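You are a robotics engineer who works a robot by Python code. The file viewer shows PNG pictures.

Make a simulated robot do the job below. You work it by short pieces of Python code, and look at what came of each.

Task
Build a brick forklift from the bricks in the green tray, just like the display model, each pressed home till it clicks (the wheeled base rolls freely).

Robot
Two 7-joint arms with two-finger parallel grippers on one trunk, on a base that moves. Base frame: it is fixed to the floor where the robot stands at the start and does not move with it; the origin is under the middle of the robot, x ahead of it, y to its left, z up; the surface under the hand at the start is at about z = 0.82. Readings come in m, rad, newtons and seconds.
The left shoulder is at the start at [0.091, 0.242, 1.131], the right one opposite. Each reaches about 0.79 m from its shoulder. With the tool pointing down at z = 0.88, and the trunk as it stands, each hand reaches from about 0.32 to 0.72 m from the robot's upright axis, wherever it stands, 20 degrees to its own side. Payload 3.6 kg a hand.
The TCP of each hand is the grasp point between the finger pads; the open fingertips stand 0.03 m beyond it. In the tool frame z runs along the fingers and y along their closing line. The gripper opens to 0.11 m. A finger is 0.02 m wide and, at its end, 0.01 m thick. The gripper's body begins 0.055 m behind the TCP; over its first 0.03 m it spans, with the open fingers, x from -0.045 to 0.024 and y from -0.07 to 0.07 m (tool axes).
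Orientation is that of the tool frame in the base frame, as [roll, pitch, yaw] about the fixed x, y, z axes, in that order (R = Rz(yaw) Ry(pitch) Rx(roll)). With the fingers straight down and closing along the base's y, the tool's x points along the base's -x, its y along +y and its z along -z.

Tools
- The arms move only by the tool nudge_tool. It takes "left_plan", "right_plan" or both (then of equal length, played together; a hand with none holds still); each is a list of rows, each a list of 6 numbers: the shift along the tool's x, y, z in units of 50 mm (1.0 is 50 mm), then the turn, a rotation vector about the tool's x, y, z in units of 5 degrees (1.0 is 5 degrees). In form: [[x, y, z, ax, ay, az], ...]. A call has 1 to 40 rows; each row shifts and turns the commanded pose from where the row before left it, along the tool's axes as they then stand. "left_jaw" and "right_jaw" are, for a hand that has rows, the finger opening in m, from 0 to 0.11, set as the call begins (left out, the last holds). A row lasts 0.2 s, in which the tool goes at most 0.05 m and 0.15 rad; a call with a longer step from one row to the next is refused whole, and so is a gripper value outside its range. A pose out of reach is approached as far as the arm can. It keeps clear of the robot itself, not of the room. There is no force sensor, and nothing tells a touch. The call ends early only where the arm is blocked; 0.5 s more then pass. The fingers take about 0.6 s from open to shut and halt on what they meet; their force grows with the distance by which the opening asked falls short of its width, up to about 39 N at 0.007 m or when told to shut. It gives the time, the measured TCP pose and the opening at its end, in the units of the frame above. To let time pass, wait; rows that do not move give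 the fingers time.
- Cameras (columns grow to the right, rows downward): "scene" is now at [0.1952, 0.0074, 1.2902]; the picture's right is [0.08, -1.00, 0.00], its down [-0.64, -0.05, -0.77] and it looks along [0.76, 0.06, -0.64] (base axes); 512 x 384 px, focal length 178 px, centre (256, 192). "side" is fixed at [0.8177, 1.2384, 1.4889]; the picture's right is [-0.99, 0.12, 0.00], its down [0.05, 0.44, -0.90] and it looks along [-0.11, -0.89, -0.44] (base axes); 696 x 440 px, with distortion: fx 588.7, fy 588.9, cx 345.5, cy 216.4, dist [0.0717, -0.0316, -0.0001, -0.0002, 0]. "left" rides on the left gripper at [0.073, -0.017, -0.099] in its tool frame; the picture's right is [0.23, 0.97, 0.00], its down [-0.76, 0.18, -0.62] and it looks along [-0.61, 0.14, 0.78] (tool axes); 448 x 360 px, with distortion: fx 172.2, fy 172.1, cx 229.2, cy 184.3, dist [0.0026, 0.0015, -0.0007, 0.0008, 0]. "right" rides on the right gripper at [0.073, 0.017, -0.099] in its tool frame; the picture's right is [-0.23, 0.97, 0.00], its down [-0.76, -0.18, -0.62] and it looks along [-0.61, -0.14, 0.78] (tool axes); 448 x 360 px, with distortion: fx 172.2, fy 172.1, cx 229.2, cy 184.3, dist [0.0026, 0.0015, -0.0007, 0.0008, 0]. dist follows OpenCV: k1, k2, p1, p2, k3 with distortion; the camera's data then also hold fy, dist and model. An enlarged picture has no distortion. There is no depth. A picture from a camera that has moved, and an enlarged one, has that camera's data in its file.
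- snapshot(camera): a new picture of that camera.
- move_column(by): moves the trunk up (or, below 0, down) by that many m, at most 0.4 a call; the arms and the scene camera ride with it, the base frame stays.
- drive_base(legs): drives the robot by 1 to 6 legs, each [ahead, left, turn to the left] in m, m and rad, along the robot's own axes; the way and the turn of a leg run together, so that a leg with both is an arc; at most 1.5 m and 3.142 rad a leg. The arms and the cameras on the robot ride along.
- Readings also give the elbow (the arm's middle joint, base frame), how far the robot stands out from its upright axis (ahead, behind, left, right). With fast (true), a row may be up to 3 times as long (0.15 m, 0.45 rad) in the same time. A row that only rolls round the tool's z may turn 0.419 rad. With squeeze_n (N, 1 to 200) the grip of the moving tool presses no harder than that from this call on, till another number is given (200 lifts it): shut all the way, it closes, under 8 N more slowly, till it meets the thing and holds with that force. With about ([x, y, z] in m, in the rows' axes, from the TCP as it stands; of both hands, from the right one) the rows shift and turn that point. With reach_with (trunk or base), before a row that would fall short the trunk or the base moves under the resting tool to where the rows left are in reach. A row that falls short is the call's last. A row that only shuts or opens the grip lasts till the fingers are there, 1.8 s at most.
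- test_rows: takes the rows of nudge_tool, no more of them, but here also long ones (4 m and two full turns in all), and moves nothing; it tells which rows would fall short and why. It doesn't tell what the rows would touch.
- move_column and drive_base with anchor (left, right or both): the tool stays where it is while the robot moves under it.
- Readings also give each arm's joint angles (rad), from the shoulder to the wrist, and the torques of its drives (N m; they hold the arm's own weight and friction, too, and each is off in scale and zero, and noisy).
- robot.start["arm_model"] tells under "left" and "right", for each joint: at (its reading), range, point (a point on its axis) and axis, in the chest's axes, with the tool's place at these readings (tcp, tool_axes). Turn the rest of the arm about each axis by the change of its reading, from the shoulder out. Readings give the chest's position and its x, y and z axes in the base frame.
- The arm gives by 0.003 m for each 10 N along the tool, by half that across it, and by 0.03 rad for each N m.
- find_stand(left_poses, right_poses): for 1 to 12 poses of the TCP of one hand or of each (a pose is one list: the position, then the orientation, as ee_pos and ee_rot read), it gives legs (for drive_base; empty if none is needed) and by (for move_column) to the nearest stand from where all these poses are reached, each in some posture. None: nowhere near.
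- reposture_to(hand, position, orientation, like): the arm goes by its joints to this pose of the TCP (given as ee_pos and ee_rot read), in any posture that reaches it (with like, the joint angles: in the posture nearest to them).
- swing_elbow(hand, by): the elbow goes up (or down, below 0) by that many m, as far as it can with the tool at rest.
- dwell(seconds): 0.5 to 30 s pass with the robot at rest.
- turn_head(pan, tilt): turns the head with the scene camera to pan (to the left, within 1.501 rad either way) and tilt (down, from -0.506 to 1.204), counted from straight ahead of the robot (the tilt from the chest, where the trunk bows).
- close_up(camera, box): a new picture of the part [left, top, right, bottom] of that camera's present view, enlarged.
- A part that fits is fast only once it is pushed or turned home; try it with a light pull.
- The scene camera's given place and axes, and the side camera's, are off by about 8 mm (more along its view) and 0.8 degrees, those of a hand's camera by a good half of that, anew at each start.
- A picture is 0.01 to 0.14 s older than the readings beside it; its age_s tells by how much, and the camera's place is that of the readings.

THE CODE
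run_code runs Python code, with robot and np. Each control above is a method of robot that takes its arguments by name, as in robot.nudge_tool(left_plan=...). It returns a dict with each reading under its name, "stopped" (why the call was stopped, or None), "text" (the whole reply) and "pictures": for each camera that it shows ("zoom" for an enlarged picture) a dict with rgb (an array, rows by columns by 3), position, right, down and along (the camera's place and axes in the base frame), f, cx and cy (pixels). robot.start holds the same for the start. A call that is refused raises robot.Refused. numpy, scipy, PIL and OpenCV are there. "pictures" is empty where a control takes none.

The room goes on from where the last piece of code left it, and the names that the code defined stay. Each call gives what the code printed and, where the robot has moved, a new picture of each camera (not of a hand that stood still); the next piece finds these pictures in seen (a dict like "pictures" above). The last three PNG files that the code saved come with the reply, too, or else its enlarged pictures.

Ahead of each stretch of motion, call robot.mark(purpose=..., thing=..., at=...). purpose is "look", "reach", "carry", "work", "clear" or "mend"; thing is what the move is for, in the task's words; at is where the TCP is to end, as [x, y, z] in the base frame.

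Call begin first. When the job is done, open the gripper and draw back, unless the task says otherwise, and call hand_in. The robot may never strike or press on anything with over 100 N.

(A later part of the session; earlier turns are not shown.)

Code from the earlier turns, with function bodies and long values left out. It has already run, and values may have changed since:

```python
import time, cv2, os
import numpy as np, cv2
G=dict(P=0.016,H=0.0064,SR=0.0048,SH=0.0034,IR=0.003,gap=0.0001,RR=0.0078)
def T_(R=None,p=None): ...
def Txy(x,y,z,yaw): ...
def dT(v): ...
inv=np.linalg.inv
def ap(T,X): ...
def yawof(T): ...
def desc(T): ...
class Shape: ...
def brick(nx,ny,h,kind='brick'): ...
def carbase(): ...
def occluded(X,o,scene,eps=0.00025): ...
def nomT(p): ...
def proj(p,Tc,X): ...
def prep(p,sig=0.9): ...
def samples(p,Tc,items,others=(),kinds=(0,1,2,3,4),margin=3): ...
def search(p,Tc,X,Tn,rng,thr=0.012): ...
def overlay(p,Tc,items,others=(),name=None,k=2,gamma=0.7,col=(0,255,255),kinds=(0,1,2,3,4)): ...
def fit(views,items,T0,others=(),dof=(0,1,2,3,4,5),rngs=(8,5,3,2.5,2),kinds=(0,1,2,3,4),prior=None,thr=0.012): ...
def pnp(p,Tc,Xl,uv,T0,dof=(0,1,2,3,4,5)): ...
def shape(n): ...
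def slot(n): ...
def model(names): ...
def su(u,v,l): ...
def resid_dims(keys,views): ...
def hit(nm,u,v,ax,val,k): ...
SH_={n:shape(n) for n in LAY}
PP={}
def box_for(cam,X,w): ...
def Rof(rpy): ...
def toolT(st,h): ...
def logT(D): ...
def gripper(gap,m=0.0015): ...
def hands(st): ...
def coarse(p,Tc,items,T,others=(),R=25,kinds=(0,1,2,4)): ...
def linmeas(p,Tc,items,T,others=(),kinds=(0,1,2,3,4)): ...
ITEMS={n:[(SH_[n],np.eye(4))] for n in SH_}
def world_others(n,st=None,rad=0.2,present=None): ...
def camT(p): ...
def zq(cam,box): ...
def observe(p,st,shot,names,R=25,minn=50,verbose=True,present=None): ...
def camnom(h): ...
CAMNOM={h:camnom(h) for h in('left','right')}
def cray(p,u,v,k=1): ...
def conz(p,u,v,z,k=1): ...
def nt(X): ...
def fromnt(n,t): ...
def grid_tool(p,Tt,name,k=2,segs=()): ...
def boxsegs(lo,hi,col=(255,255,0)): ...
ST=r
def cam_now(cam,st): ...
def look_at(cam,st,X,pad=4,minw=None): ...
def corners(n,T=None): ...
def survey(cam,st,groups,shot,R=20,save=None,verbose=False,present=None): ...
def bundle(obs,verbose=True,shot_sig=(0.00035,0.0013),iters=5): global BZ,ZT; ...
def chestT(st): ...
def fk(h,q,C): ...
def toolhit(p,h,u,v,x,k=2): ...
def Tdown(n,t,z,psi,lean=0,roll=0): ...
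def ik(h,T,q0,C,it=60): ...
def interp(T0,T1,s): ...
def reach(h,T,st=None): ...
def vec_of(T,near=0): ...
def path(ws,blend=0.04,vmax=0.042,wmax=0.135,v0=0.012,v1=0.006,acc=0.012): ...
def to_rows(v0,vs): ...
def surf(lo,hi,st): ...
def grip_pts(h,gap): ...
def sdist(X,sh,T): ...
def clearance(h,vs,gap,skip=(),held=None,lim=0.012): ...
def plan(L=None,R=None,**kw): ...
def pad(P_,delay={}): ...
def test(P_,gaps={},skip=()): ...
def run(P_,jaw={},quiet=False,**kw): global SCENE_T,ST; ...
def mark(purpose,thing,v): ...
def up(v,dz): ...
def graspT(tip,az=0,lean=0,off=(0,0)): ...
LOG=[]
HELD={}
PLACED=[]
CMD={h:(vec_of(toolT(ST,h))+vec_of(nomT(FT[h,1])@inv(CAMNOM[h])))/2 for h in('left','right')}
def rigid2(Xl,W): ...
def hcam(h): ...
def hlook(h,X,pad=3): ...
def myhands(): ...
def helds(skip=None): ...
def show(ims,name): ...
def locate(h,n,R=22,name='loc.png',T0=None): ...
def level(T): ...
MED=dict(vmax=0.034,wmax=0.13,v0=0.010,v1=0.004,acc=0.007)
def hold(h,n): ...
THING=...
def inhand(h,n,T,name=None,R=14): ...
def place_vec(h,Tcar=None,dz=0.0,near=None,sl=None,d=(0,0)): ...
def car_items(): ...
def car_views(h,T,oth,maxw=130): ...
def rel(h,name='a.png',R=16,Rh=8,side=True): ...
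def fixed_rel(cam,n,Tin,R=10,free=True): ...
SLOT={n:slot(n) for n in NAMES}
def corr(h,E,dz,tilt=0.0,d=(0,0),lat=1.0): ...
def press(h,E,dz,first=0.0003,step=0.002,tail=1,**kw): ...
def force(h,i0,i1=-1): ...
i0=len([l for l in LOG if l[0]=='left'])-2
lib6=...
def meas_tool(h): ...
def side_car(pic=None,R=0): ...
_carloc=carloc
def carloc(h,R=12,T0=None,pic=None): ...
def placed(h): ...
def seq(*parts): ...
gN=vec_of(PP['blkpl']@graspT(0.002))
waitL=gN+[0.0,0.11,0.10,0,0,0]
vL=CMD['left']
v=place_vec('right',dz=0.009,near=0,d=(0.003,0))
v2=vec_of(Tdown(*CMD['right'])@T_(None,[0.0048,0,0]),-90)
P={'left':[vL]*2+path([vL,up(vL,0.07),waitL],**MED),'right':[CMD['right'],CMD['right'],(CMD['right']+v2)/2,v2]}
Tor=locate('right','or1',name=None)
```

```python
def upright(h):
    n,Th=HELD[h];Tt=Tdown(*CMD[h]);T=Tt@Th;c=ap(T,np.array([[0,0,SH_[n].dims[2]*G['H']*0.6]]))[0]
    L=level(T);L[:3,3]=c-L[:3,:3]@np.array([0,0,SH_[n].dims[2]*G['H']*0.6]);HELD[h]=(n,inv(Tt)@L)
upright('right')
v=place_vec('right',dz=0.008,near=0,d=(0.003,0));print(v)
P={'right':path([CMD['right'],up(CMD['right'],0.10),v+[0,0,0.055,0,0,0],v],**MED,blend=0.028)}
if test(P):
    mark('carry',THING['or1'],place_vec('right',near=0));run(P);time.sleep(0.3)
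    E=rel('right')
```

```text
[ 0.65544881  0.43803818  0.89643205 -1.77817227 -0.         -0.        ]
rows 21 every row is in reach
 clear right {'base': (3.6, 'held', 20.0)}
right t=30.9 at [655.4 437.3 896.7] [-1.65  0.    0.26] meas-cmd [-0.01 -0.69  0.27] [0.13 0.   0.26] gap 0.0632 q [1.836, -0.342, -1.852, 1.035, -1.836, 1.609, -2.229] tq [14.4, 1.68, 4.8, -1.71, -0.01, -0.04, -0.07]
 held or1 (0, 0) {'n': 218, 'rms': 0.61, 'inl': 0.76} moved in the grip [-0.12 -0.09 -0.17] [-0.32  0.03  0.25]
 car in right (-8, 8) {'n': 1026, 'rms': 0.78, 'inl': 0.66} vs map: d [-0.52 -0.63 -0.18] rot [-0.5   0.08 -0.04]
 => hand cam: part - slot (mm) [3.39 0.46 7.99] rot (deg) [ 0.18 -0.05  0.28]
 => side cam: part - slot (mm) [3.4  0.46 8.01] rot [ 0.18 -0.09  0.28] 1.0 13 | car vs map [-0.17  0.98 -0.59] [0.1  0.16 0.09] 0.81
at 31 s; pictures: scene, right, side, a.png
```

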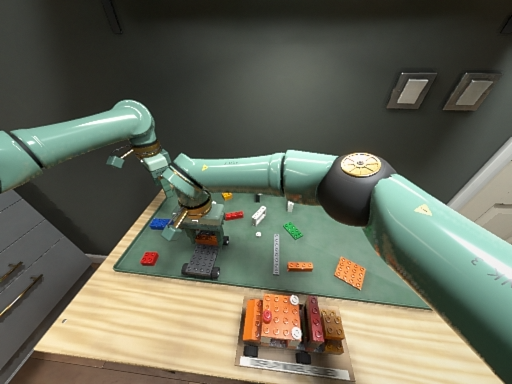

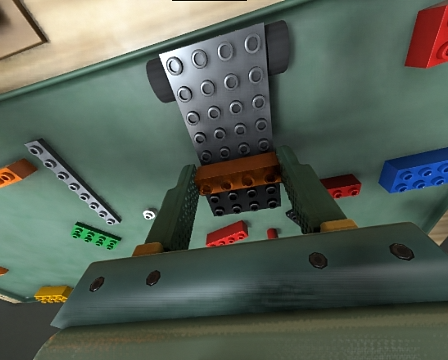

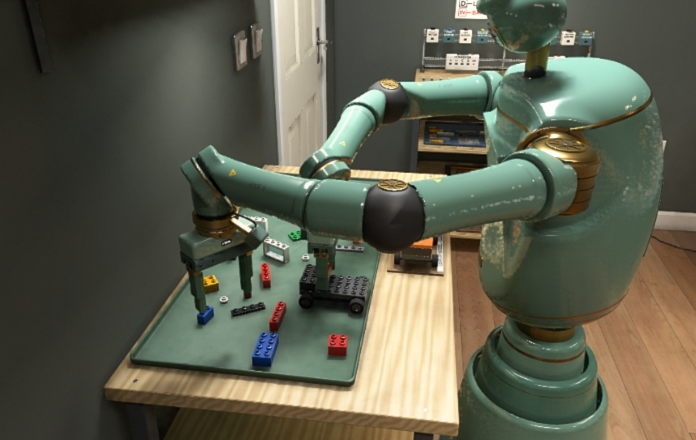

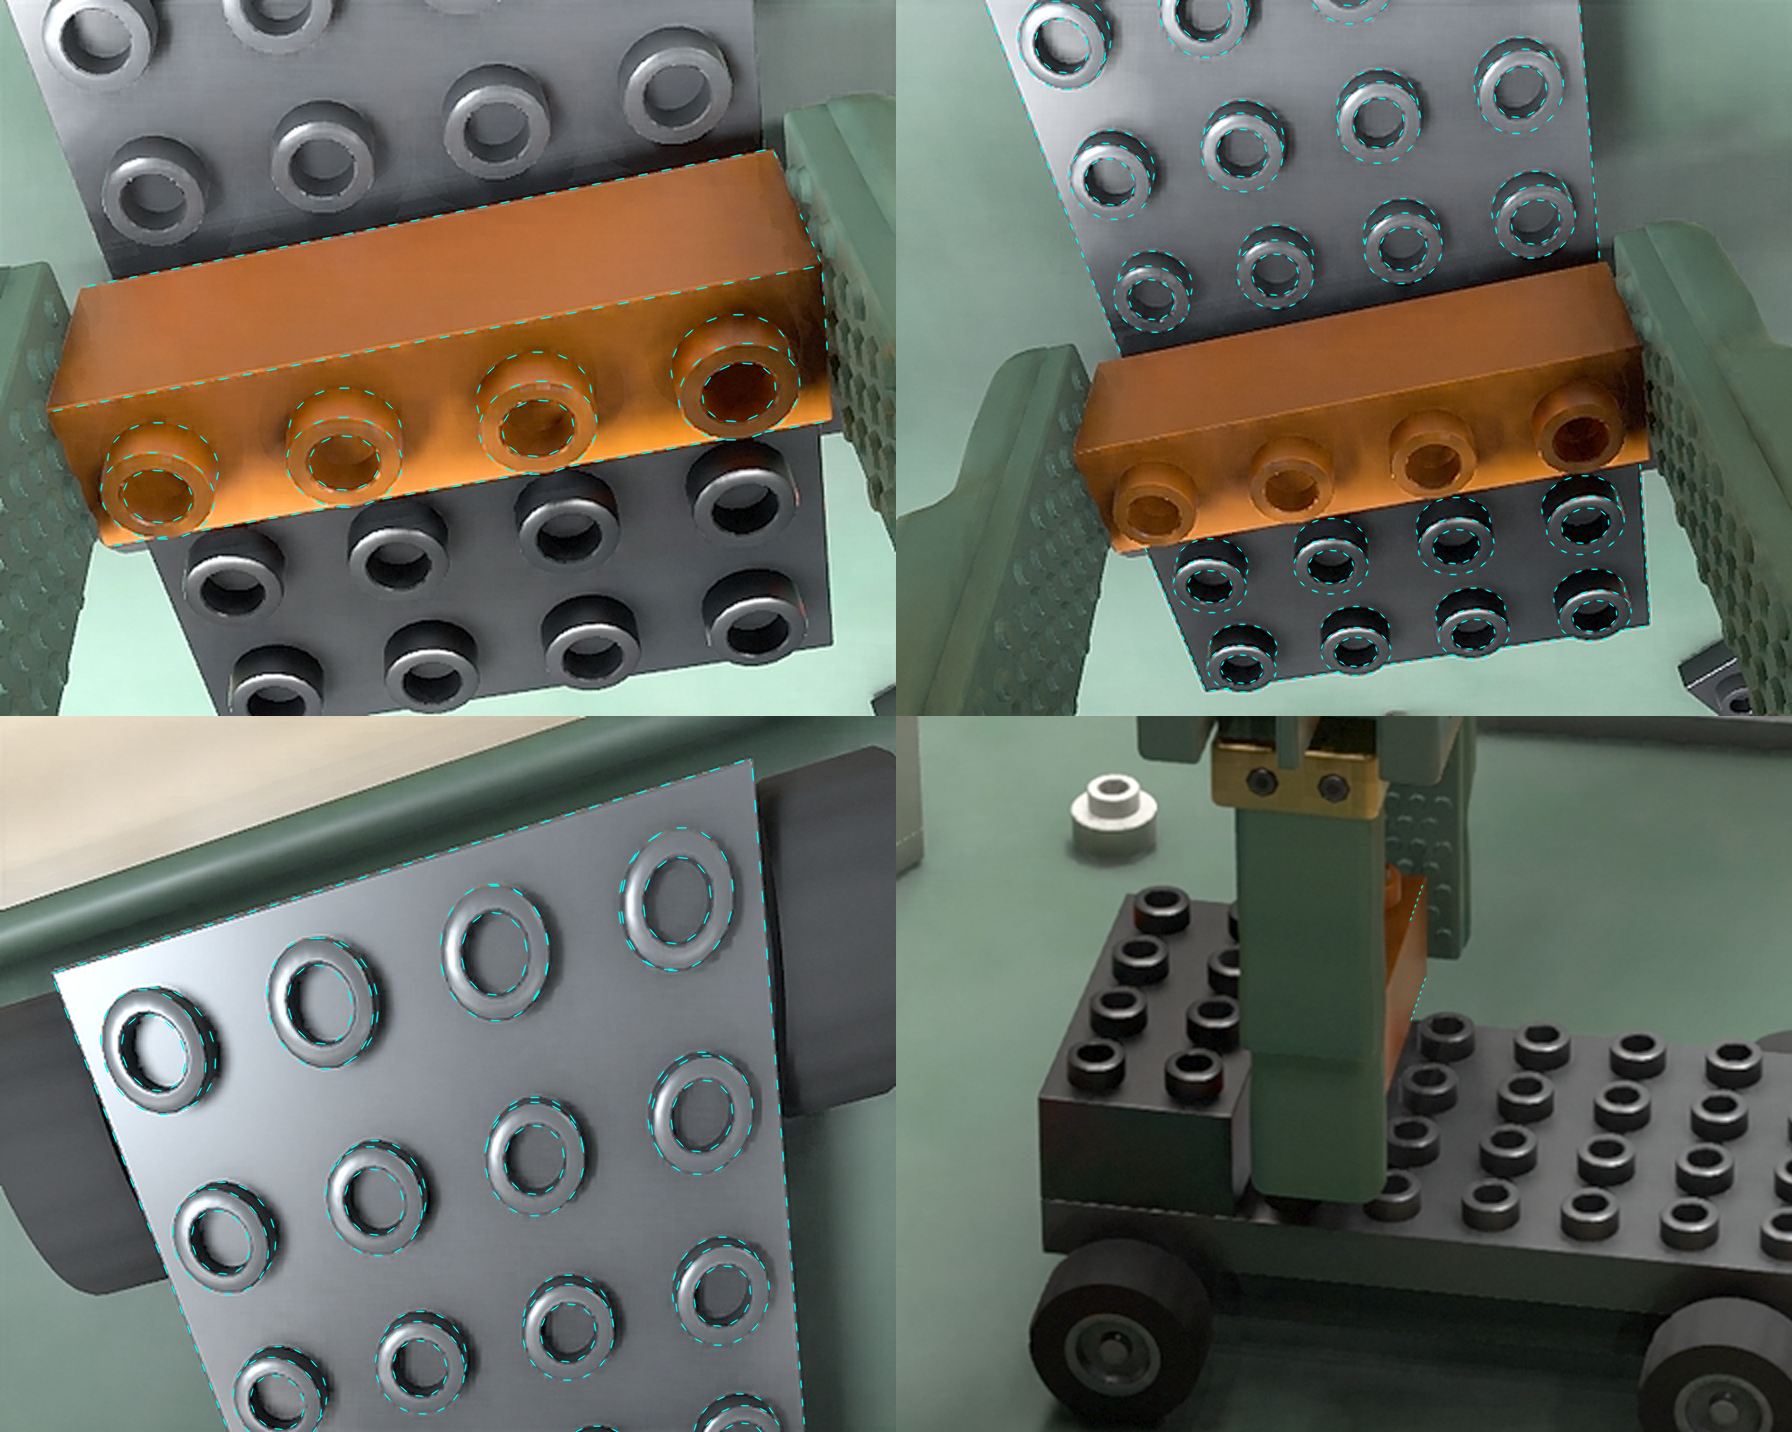

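```python
v=corr('right',E,0.005,d=(0.0002,0));run({'right':[(CMD['right']+v)/2,v,v]});time.sleep(0.2)
E=rel('right',side=False,name=None)
```

```text
right t=31.8 at [658.5 436.4 893. ] [-2.16  0.06  0.15] meas-cmd [-0.17 -2.06 -0.44] [-0.1   0.06  0.15] gap 0.0632 q [1.826, -0.351, -1.857, 1.007, -1.836, 1.607, -2.236] tq [14.13, 0.97, 4.81, -1.53, 0.06, -0.04, -0.08]
 held or1 (0, 0) {'n': 208, 'rms': 0.64, 'inl': 0.78} moved in the grip [ 0.02 -0.02  0.03] [ 0.03  0.01 -0.01]
 car in right (-4, 5) {'n': 1017, 'rms': 0.79, 'inl': 0.68} vs map: d [-0.29 -0.33  0.14] rot [-0.5   0.07  0.18]
 => hand cam: part - slot (mm) [-0.01 -0.2   4.7 ] rot (deg) [ 0.21 -0.03 -0.23]
at 32 s; pictures: scene, right, side, 173_zoom.png, 174_zoom.png, 175_zoom.png
```

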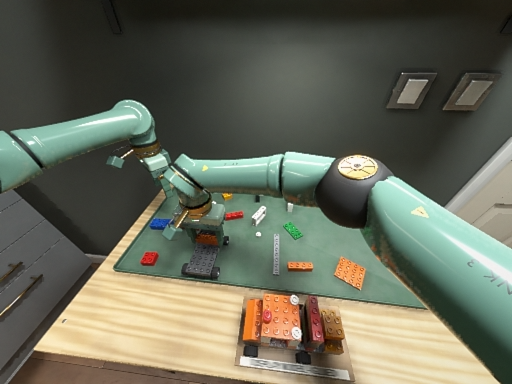

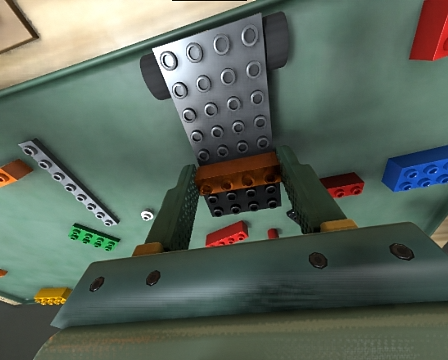

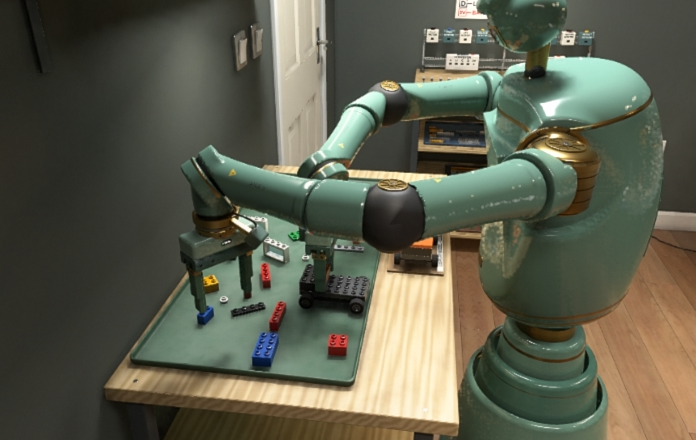

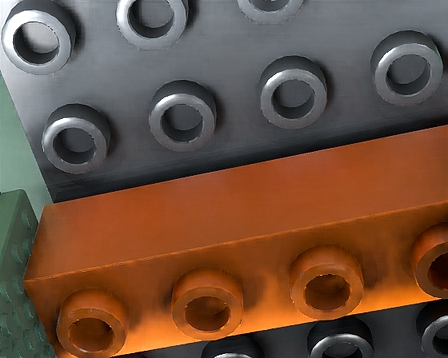

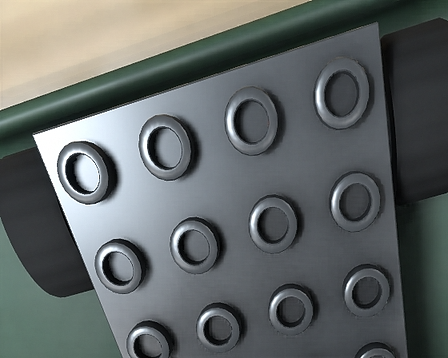

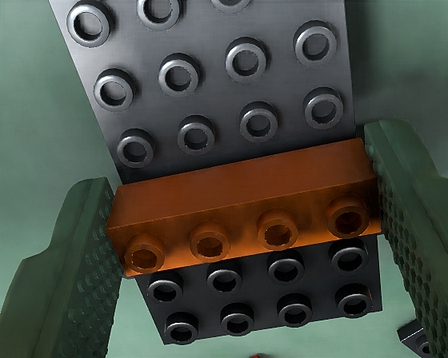

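```python
def nlog(h): return len([l for l in LOG if l[0]==h])-1
def push(h,E,dz,more=0.004,tries=2,name='a.png',home=0.0016,side=False,**kw):
    i0=nlog(h);z_home=corr(h,E,0)[2];mark('work',THING[HELD[h][0]],corr(h,E,0))
    run(press(h,E,dz,step=0.0025,lat=0.7,**kw))
    for k in range(tries+1):
        print('force',force(h,i0),'cmd dz %.1f'%((CMD[h][2]-z_home)*1000));E=rel(h,name=name,side=side,R=14)
        if E[2,3]<home or k==tries or np.abs(E[:2,3]).max()>0.0013: break
        run({h:[up(CMD[h],-more/2),up(CMD[h],-more),up(CMD[h],-more)]})
    return E,z_home
E,zh=push('right',E,-0.003)
```

```text
right t=33.2 at [657.9 437.5 889.1] [-2.16  0.17  0.15] meas-cmd [-0.77 -0.72  3.36] [-0.26  0.17  0.15] gap 0.0632 q [1.817, -0.353, -1.862, 1.004, -1.84, 1.6, -2.234] tq [12.33, 1.45, 3.31, -1.09, 0.08, -0.15, -0.09]
force [0.9 2.6 4.1] cmd dz -3.0
 held or1 (0, 0) {'n': 180, 'rms': 0.71, 'inl': 0.71} moved in the grip [0.3  0.03 0.15] [-0.01 -0.51 -0.01]
 car in right (-5, 4) {'n': 1322, 'rms': 0.86, 'inl': 0.64} vs map: d [-0.07 -0.35 -2.71] rot [-0.48  0.09  0.22]
 => hand cam: part - slot (mm) [ 0.09  0.04 -0.01] rot (deg) [ 0.18 -0.56 -0.12]
at 33 s; pictures: scene, right, side, a.png
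```

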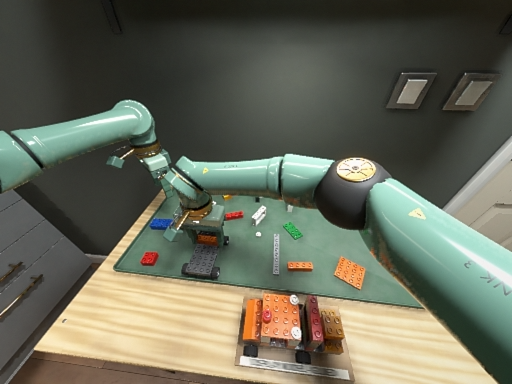

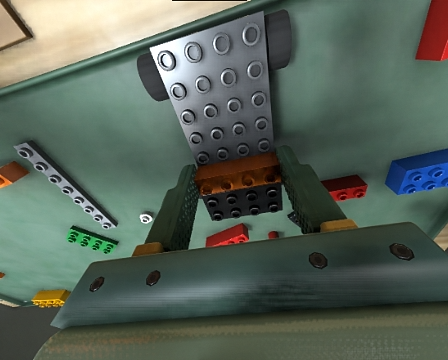

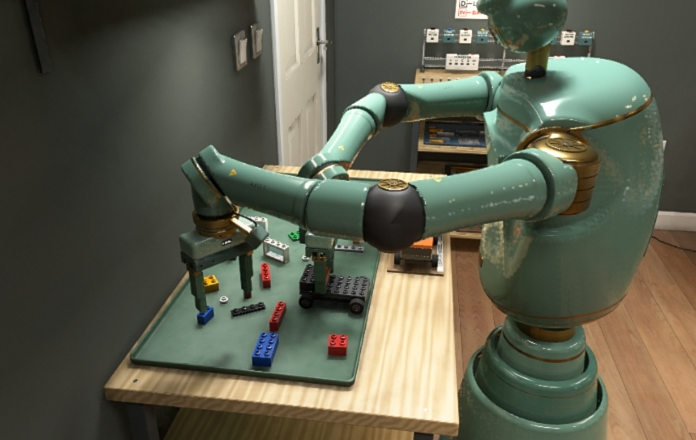

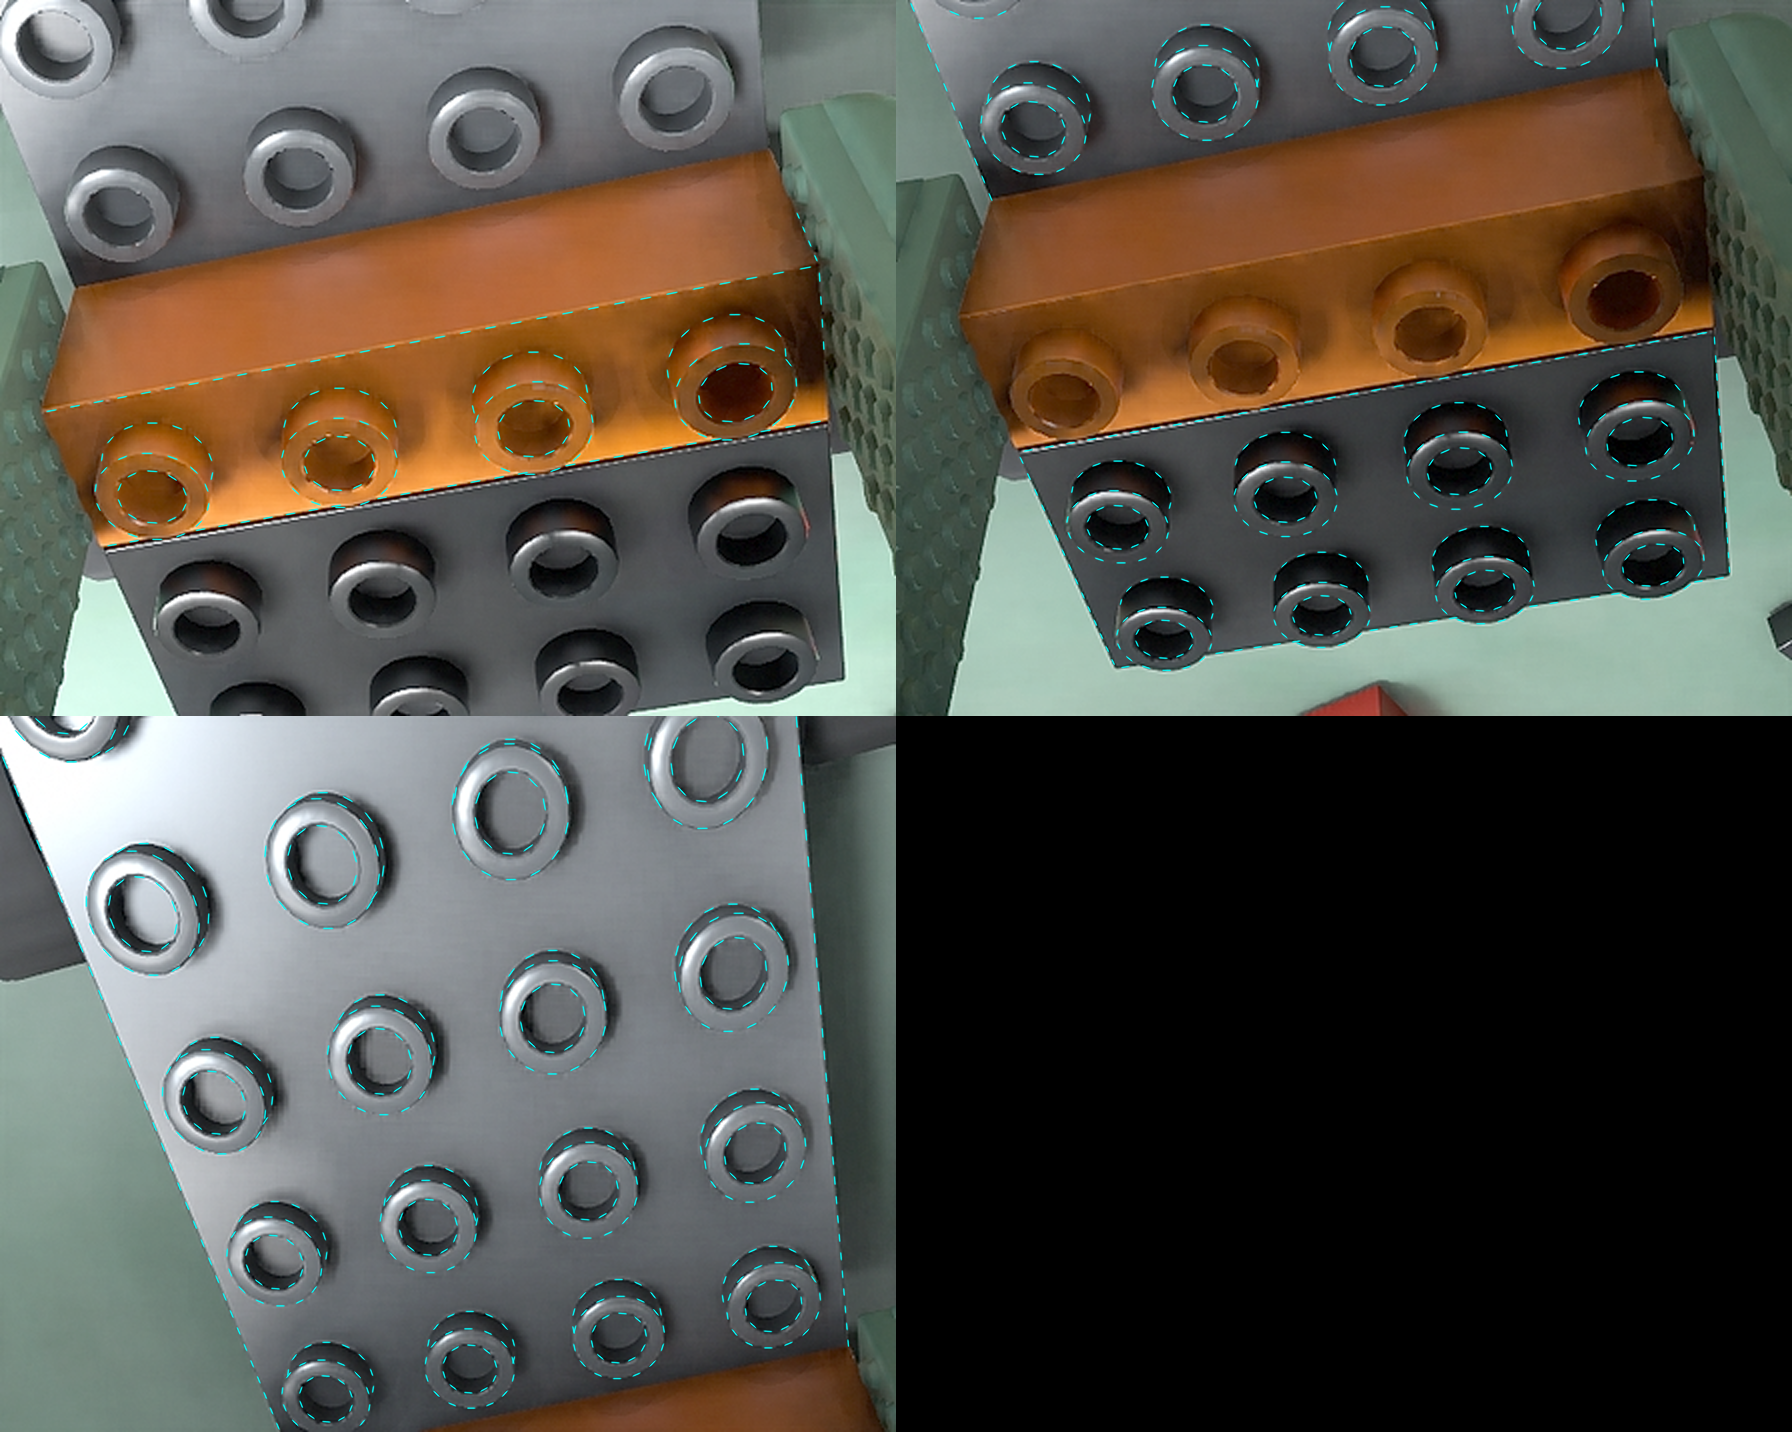

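```python
i0=nlog('right')-1
run({'right':[up(CMD['right'],0.003),up(CMD['right'],0.007),up(CMD['right'],0.007)]});time.sleep(0.3)
print(force('right',i0))
E=rel('right',R=25,side=True)
```

```text
right t=34.0 at [659.7 437.4 892.3] [-2.16  0.17  0.15] meas-cmd [ 1.02 -0.89 -0.44] [-0.26  0.17  0.15] gap 0.0632 q [1.826, -0.351, -1.859, 1.009, -1.836, 1.606, -2.234] tq [15.27, 1.96, 4.97, -1.78, 0.11, 0.03, -0.11]
[ 0.3  2.9 -3.3]
 held or1 (0, 0) {'n': 214, 'rms': 0.69, 'inl': 0.72} moved in the grip [-0.46  0.   -0.32] [-0.01  0.56  0.01]
 car in right (-2, 14) {'n': 1066, 'rms': 0.84, 'inl': 0.66} vs map: d [-0.11 -0.34  4.24] rot [-0.46  0.07  0.21]
 => hand cam: part - slot (mm) [-0.32  0.03 -0.28] rot (deg) [ 0.16  0.01 -0.09]
 => side cam: part - slot (mm) [-1.3   0.03 -0.2 ] rot [ 0.16 -0.43 -0.09] 1.0 22 | car vs map [-1.26  5.66 -4.41] [ 0.    0.2  -0.02] 0.31
at 34 s; pictures: scene, right, side, a.png
```

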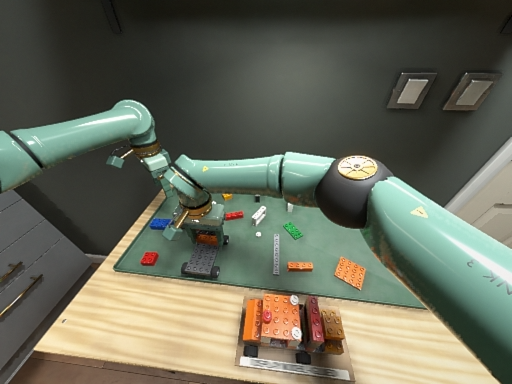

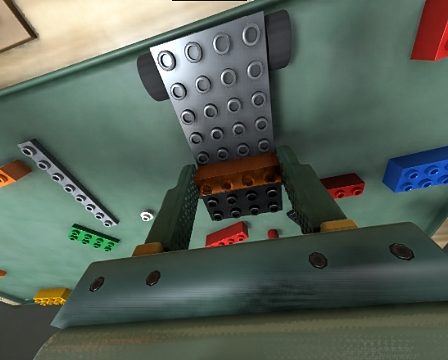

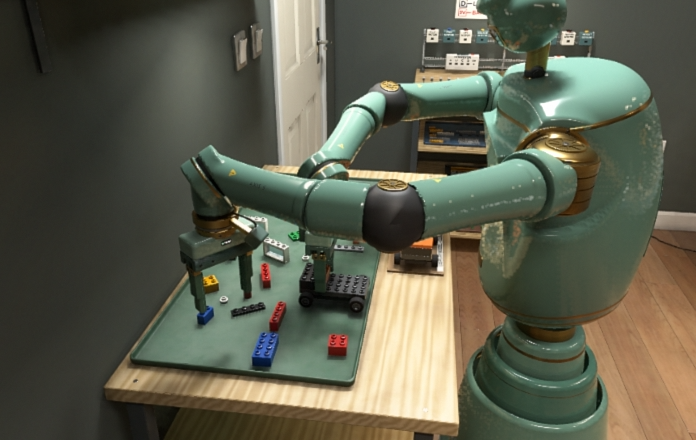

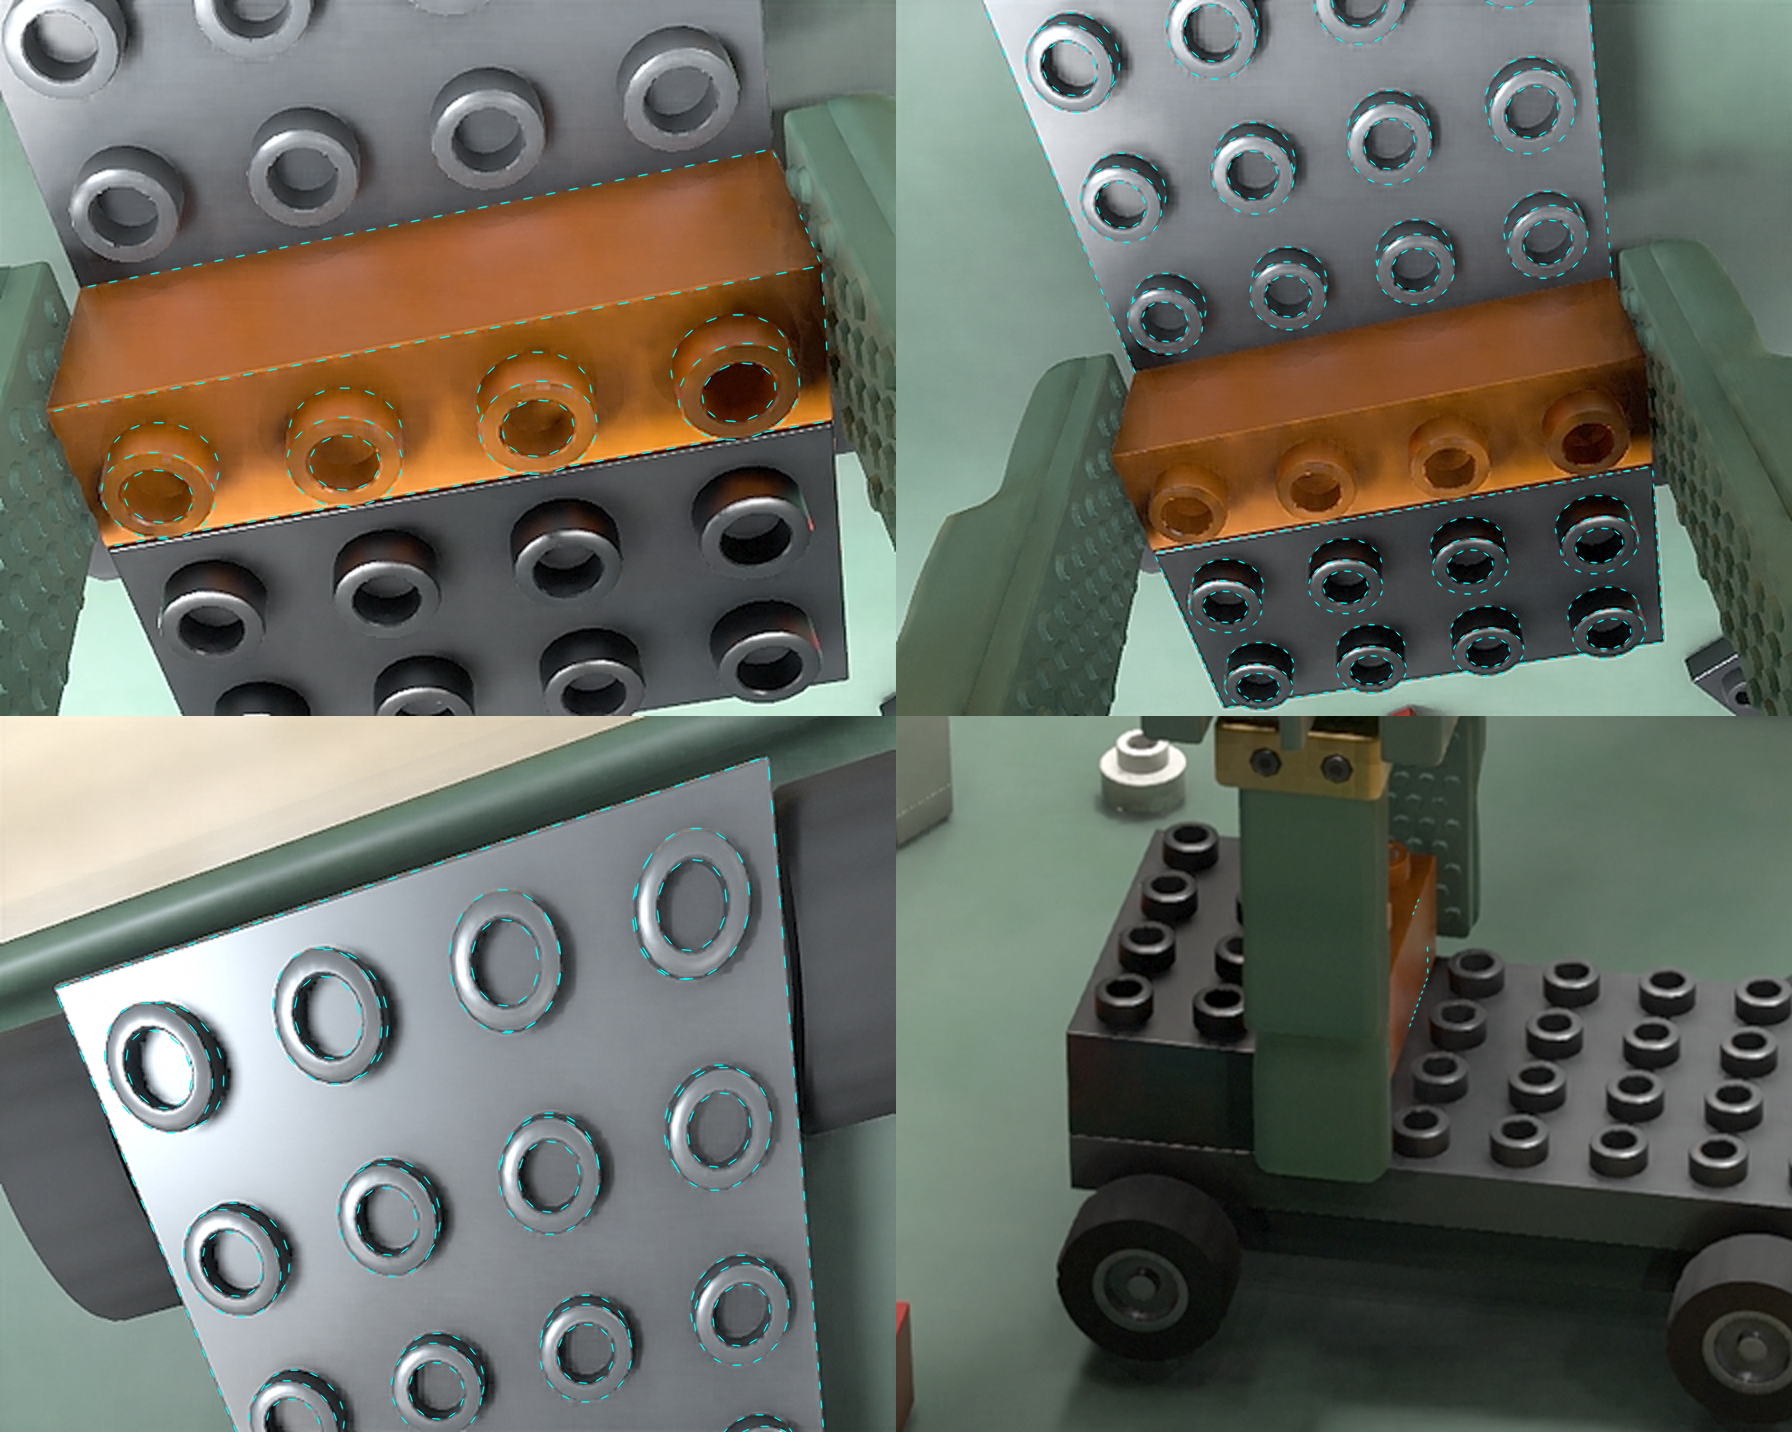

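```python
mark('clear',THING['or1'],CMD['right'])
run({'right':[up(CMD['right'],-0.0035)]});placed('right')
vR=CMD['right']
for az,lean in((0,0),(0,10),(0,18),(180,0)):
    gR=vec_of(PP['slope']@graspT(0.003,az=az,lean=lean),-60);print(gR)
    mid=up(gR,0.11);mid[3]=min(gR[3],-10)
    PR=[vR]*2+path([vR,up(vR,0.075),mid,up(gR,0.035),gR],**MED)
    r=robot.test_rows(right_plan=to_rows(vR,PR));print(len(PR),r['text'])
```

```text
right t=34.7 at [659.5 436.8 889.8] [-2.16  0.17  0.15] meas-cmd [ 0.86 -1.45  0.56] [-0.26  0.17  0.15] gap 0.0632 q [1.819, -0.349, -1.862, 1.007, -1.838, 1.599, -2.232] tq [14.6, 1.66, 4.49, -1.54, 0.11, -0.03, -0.15]
[ 0.79914176 -0.09315265  0.85417592 11.95815063 -0.         -0.        ]
27 right hand would fall short: row 21, 22, 23, 24, 25 (row 21: joint 7 at its end (1 is at the shoulder); short by 0.004 m and 0.0 rad; another posture of the arm reaches the last pose; with reach_with the robot looks for a place from which the rows are in reach)
[ 0.794555   -0.09412409  0.85541538 11.95815063 10.         -0.        ]
27 right hand would fall short: row 23, 24, 25 (row 23: joint 7 at its end (1 is at the shoulder); short by 0.011 m and 0.052 rad; another posture of the arm reaches the last pose; with reach_with the robot looks for a place from which the rows are in reach)
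[ 7.90979358e-01 -9.48813912e-02  8.55790104e-01  1.19581506e+01
  1.80000000e+01 -7.95138670e-16]
27 right hand would fall short: row 26 (row 26: joint 7 at its end (1 is at the shoulder); short by 0.014 m and 0.017 rad; another posture of the arm reaches the last pose; with reach_with the robot looks for a place from which the rows are in reach)
[ 7.99141757e-01 -9.31526500e-02  8.54175917e-01 -1.68041849e+02
 -0.00000000e+00 -0.00000000e+00]
32 every row is in reach
at 35 s; pictures: scene, right, side
```

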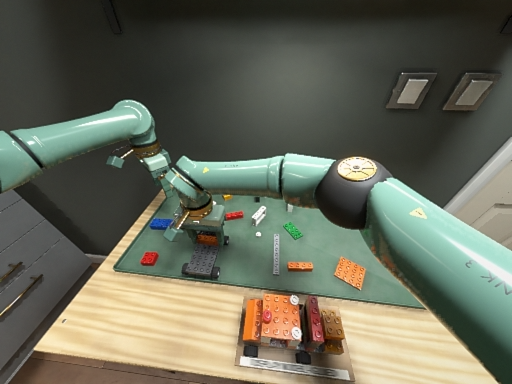

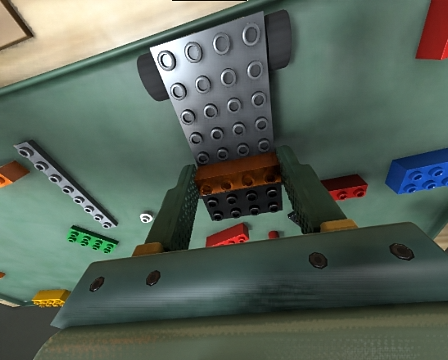

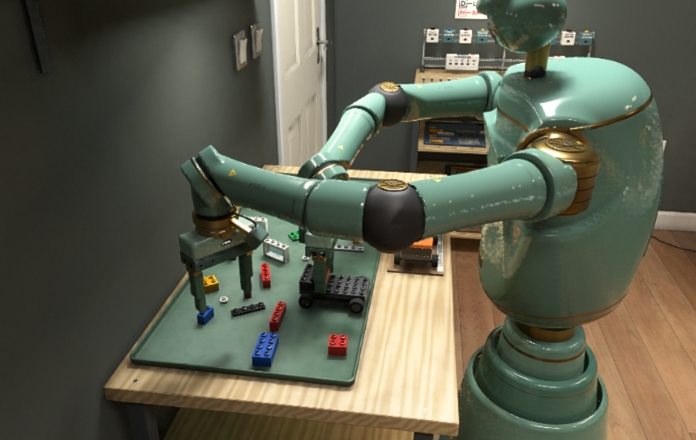

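```python
side_car()
for lean in(0,-8):
    Tg=graspT(0.003,az=180,lean=lean);gR=vec_of(PP['slope']@Tg,-170);pR=vec_of(PP['base']@SLOT['slope']@Tg,-170)
    PR=path([vR,up(vR,0.075),up(gR,0.11),gR,up(gR,0.12),up(pR,0.06),up(pR,-0.01)],vmax=0.08,wmax=0.3,acc=0.1)
    r=robot.test_rows(right_plan=to_rows(vR,PR));print(lean,len(PR),pR,r['text'],reach('right',Tdown(*pR)))
```

```text
car by side cam: moved [-0.41  1.11] -0.19 {'n': 958, 'rms': 0.54, 'inl': 0.79} at [0.639 0.437 0.856]
0 21 [   0.68714805    0.43553183    0.90543688 -181.90072765   -0.
   -0.        ] every row is in reach err 0.000 q=[ 1.73 -0.36 -1.68  0.84 -2.08  1.78  0.71] elbow z 1.12
-8 21 [   0.68339245    0.43565646    0.90649626 -181.90072765   -8.
   -0.        ] every row is in reach err 0.000 q=[ 1.72 -0.32 -1.66  1.03 -2.26  1.76  0.87] elbow z 1.12
at 35 s; pictures: scene, side, 197_zoom.png
```

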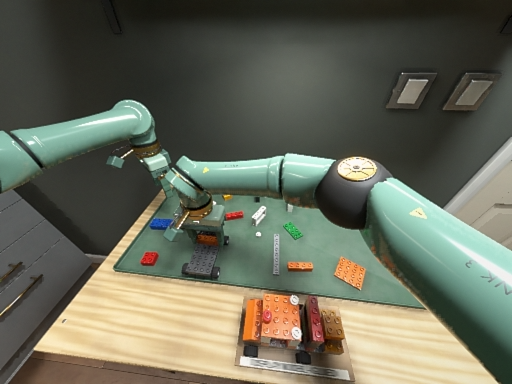

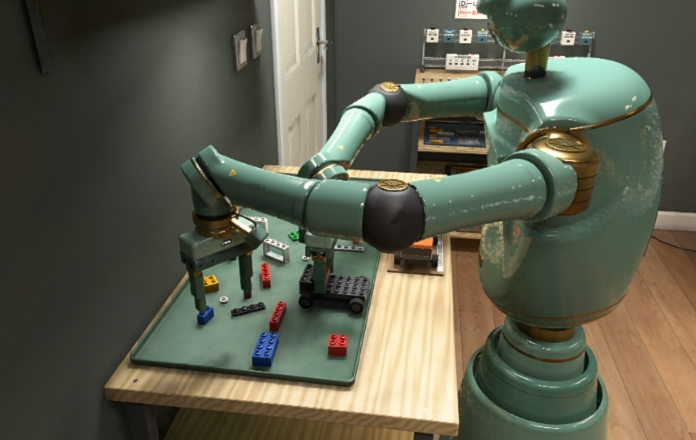

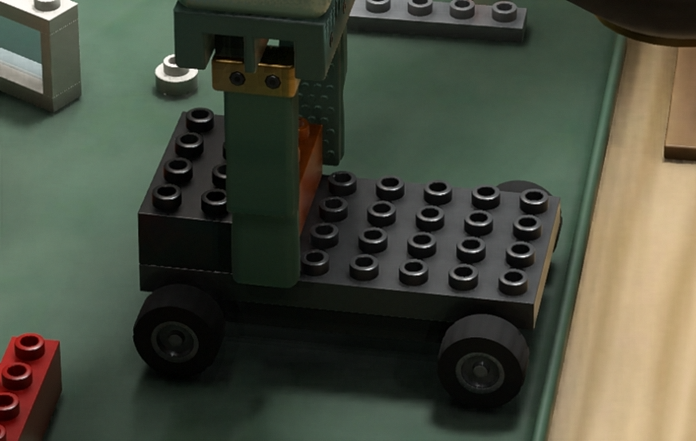

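```python
GT={'slope':graspT(0.003,az=180),'blkpl':graspT(0.0018)}
gR=vec_of(PP['slope']@GT['slope'],-170);gL=vec_of(PP['blkpl']@GT['blkpl']);vL=CMD['left']
P={'right':[vR]*2+path([vR,up(vR,0.07),up(gR,0.09),up(gR,0.033)],**MED,blend=0.03),'left':path([vL,up(gL,0.075),up(gL,0.03)],**MED,blend=0.025)}
P=pad(P,{'left':len(P['right'])-len(P['left'])-3})
if test(P,{'left':0.074,'right':0.076}):
    mark('reach','orange slope brick and black 1x4 plate',gR);run(P,{'right':0.076,'left':0.072});time.sleep(0.3)
    side_car('c.png')
    Ts=locate('right','slope',name='a.png');Tk=locate('left','blkpl',name='b.png')
```

```text
rows 31 every row is in reach
 clear right {'base': (4.5, 'finger', 0.0)}
 clear left {}
right t=41.6 at [798.4 -94.4 887.7] [-1.6815e+02 -6.0000e-02 -1.5000e-01] meas-cmd [-0.78 -1.29  0.52] [-0.11 -0.06 -0.15] gap 0.0761 q [1.799, 0.827, -1.808, 1.21, -1.972, 1.644, -0.307] tq [16.35, 1.04, 5.43, -0.52, -0.03, -0.07, -0.06]
left t=41.6 at [794.8 503.8 885.6] [-57.51   0.11   0.15] meas-cmd [-0.42 -0.16  2.62] [0.23 0.11 0.15] gap 0.0717 q [1.672, 0.565, -1.585, 1.258, 2.07, -1.785, 0.227] tq [17.23, -0.27, 6.13, -0.06, -0.09, -0.05, 0.08]
 car by side cam: moved [ 0.26 -0.63] 0.04 {'n': 1420, 'rms': 0.52, 'inl': 0.85} at [0.639 0.438 0.856]
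right slope shift (-7, 14) 0.55 {'n': 270, 'rms': 0.71, 'inl': 0.74} d(n,t,z) [-2.56  1.17  0.23] rot [-0.01 -0.01  0.06]
left blkpl shift (-11, 3) 0.49 {'n': 196, 'rms': 0.77, 'inl': 0.6} d(n,t,z) [-0.17 -2.2  -1.85] rot [ 0.01 -0.01 -0.3 ]
at 42 s; pictures: scene, right, left, side, c.png, a.png, b.png
```

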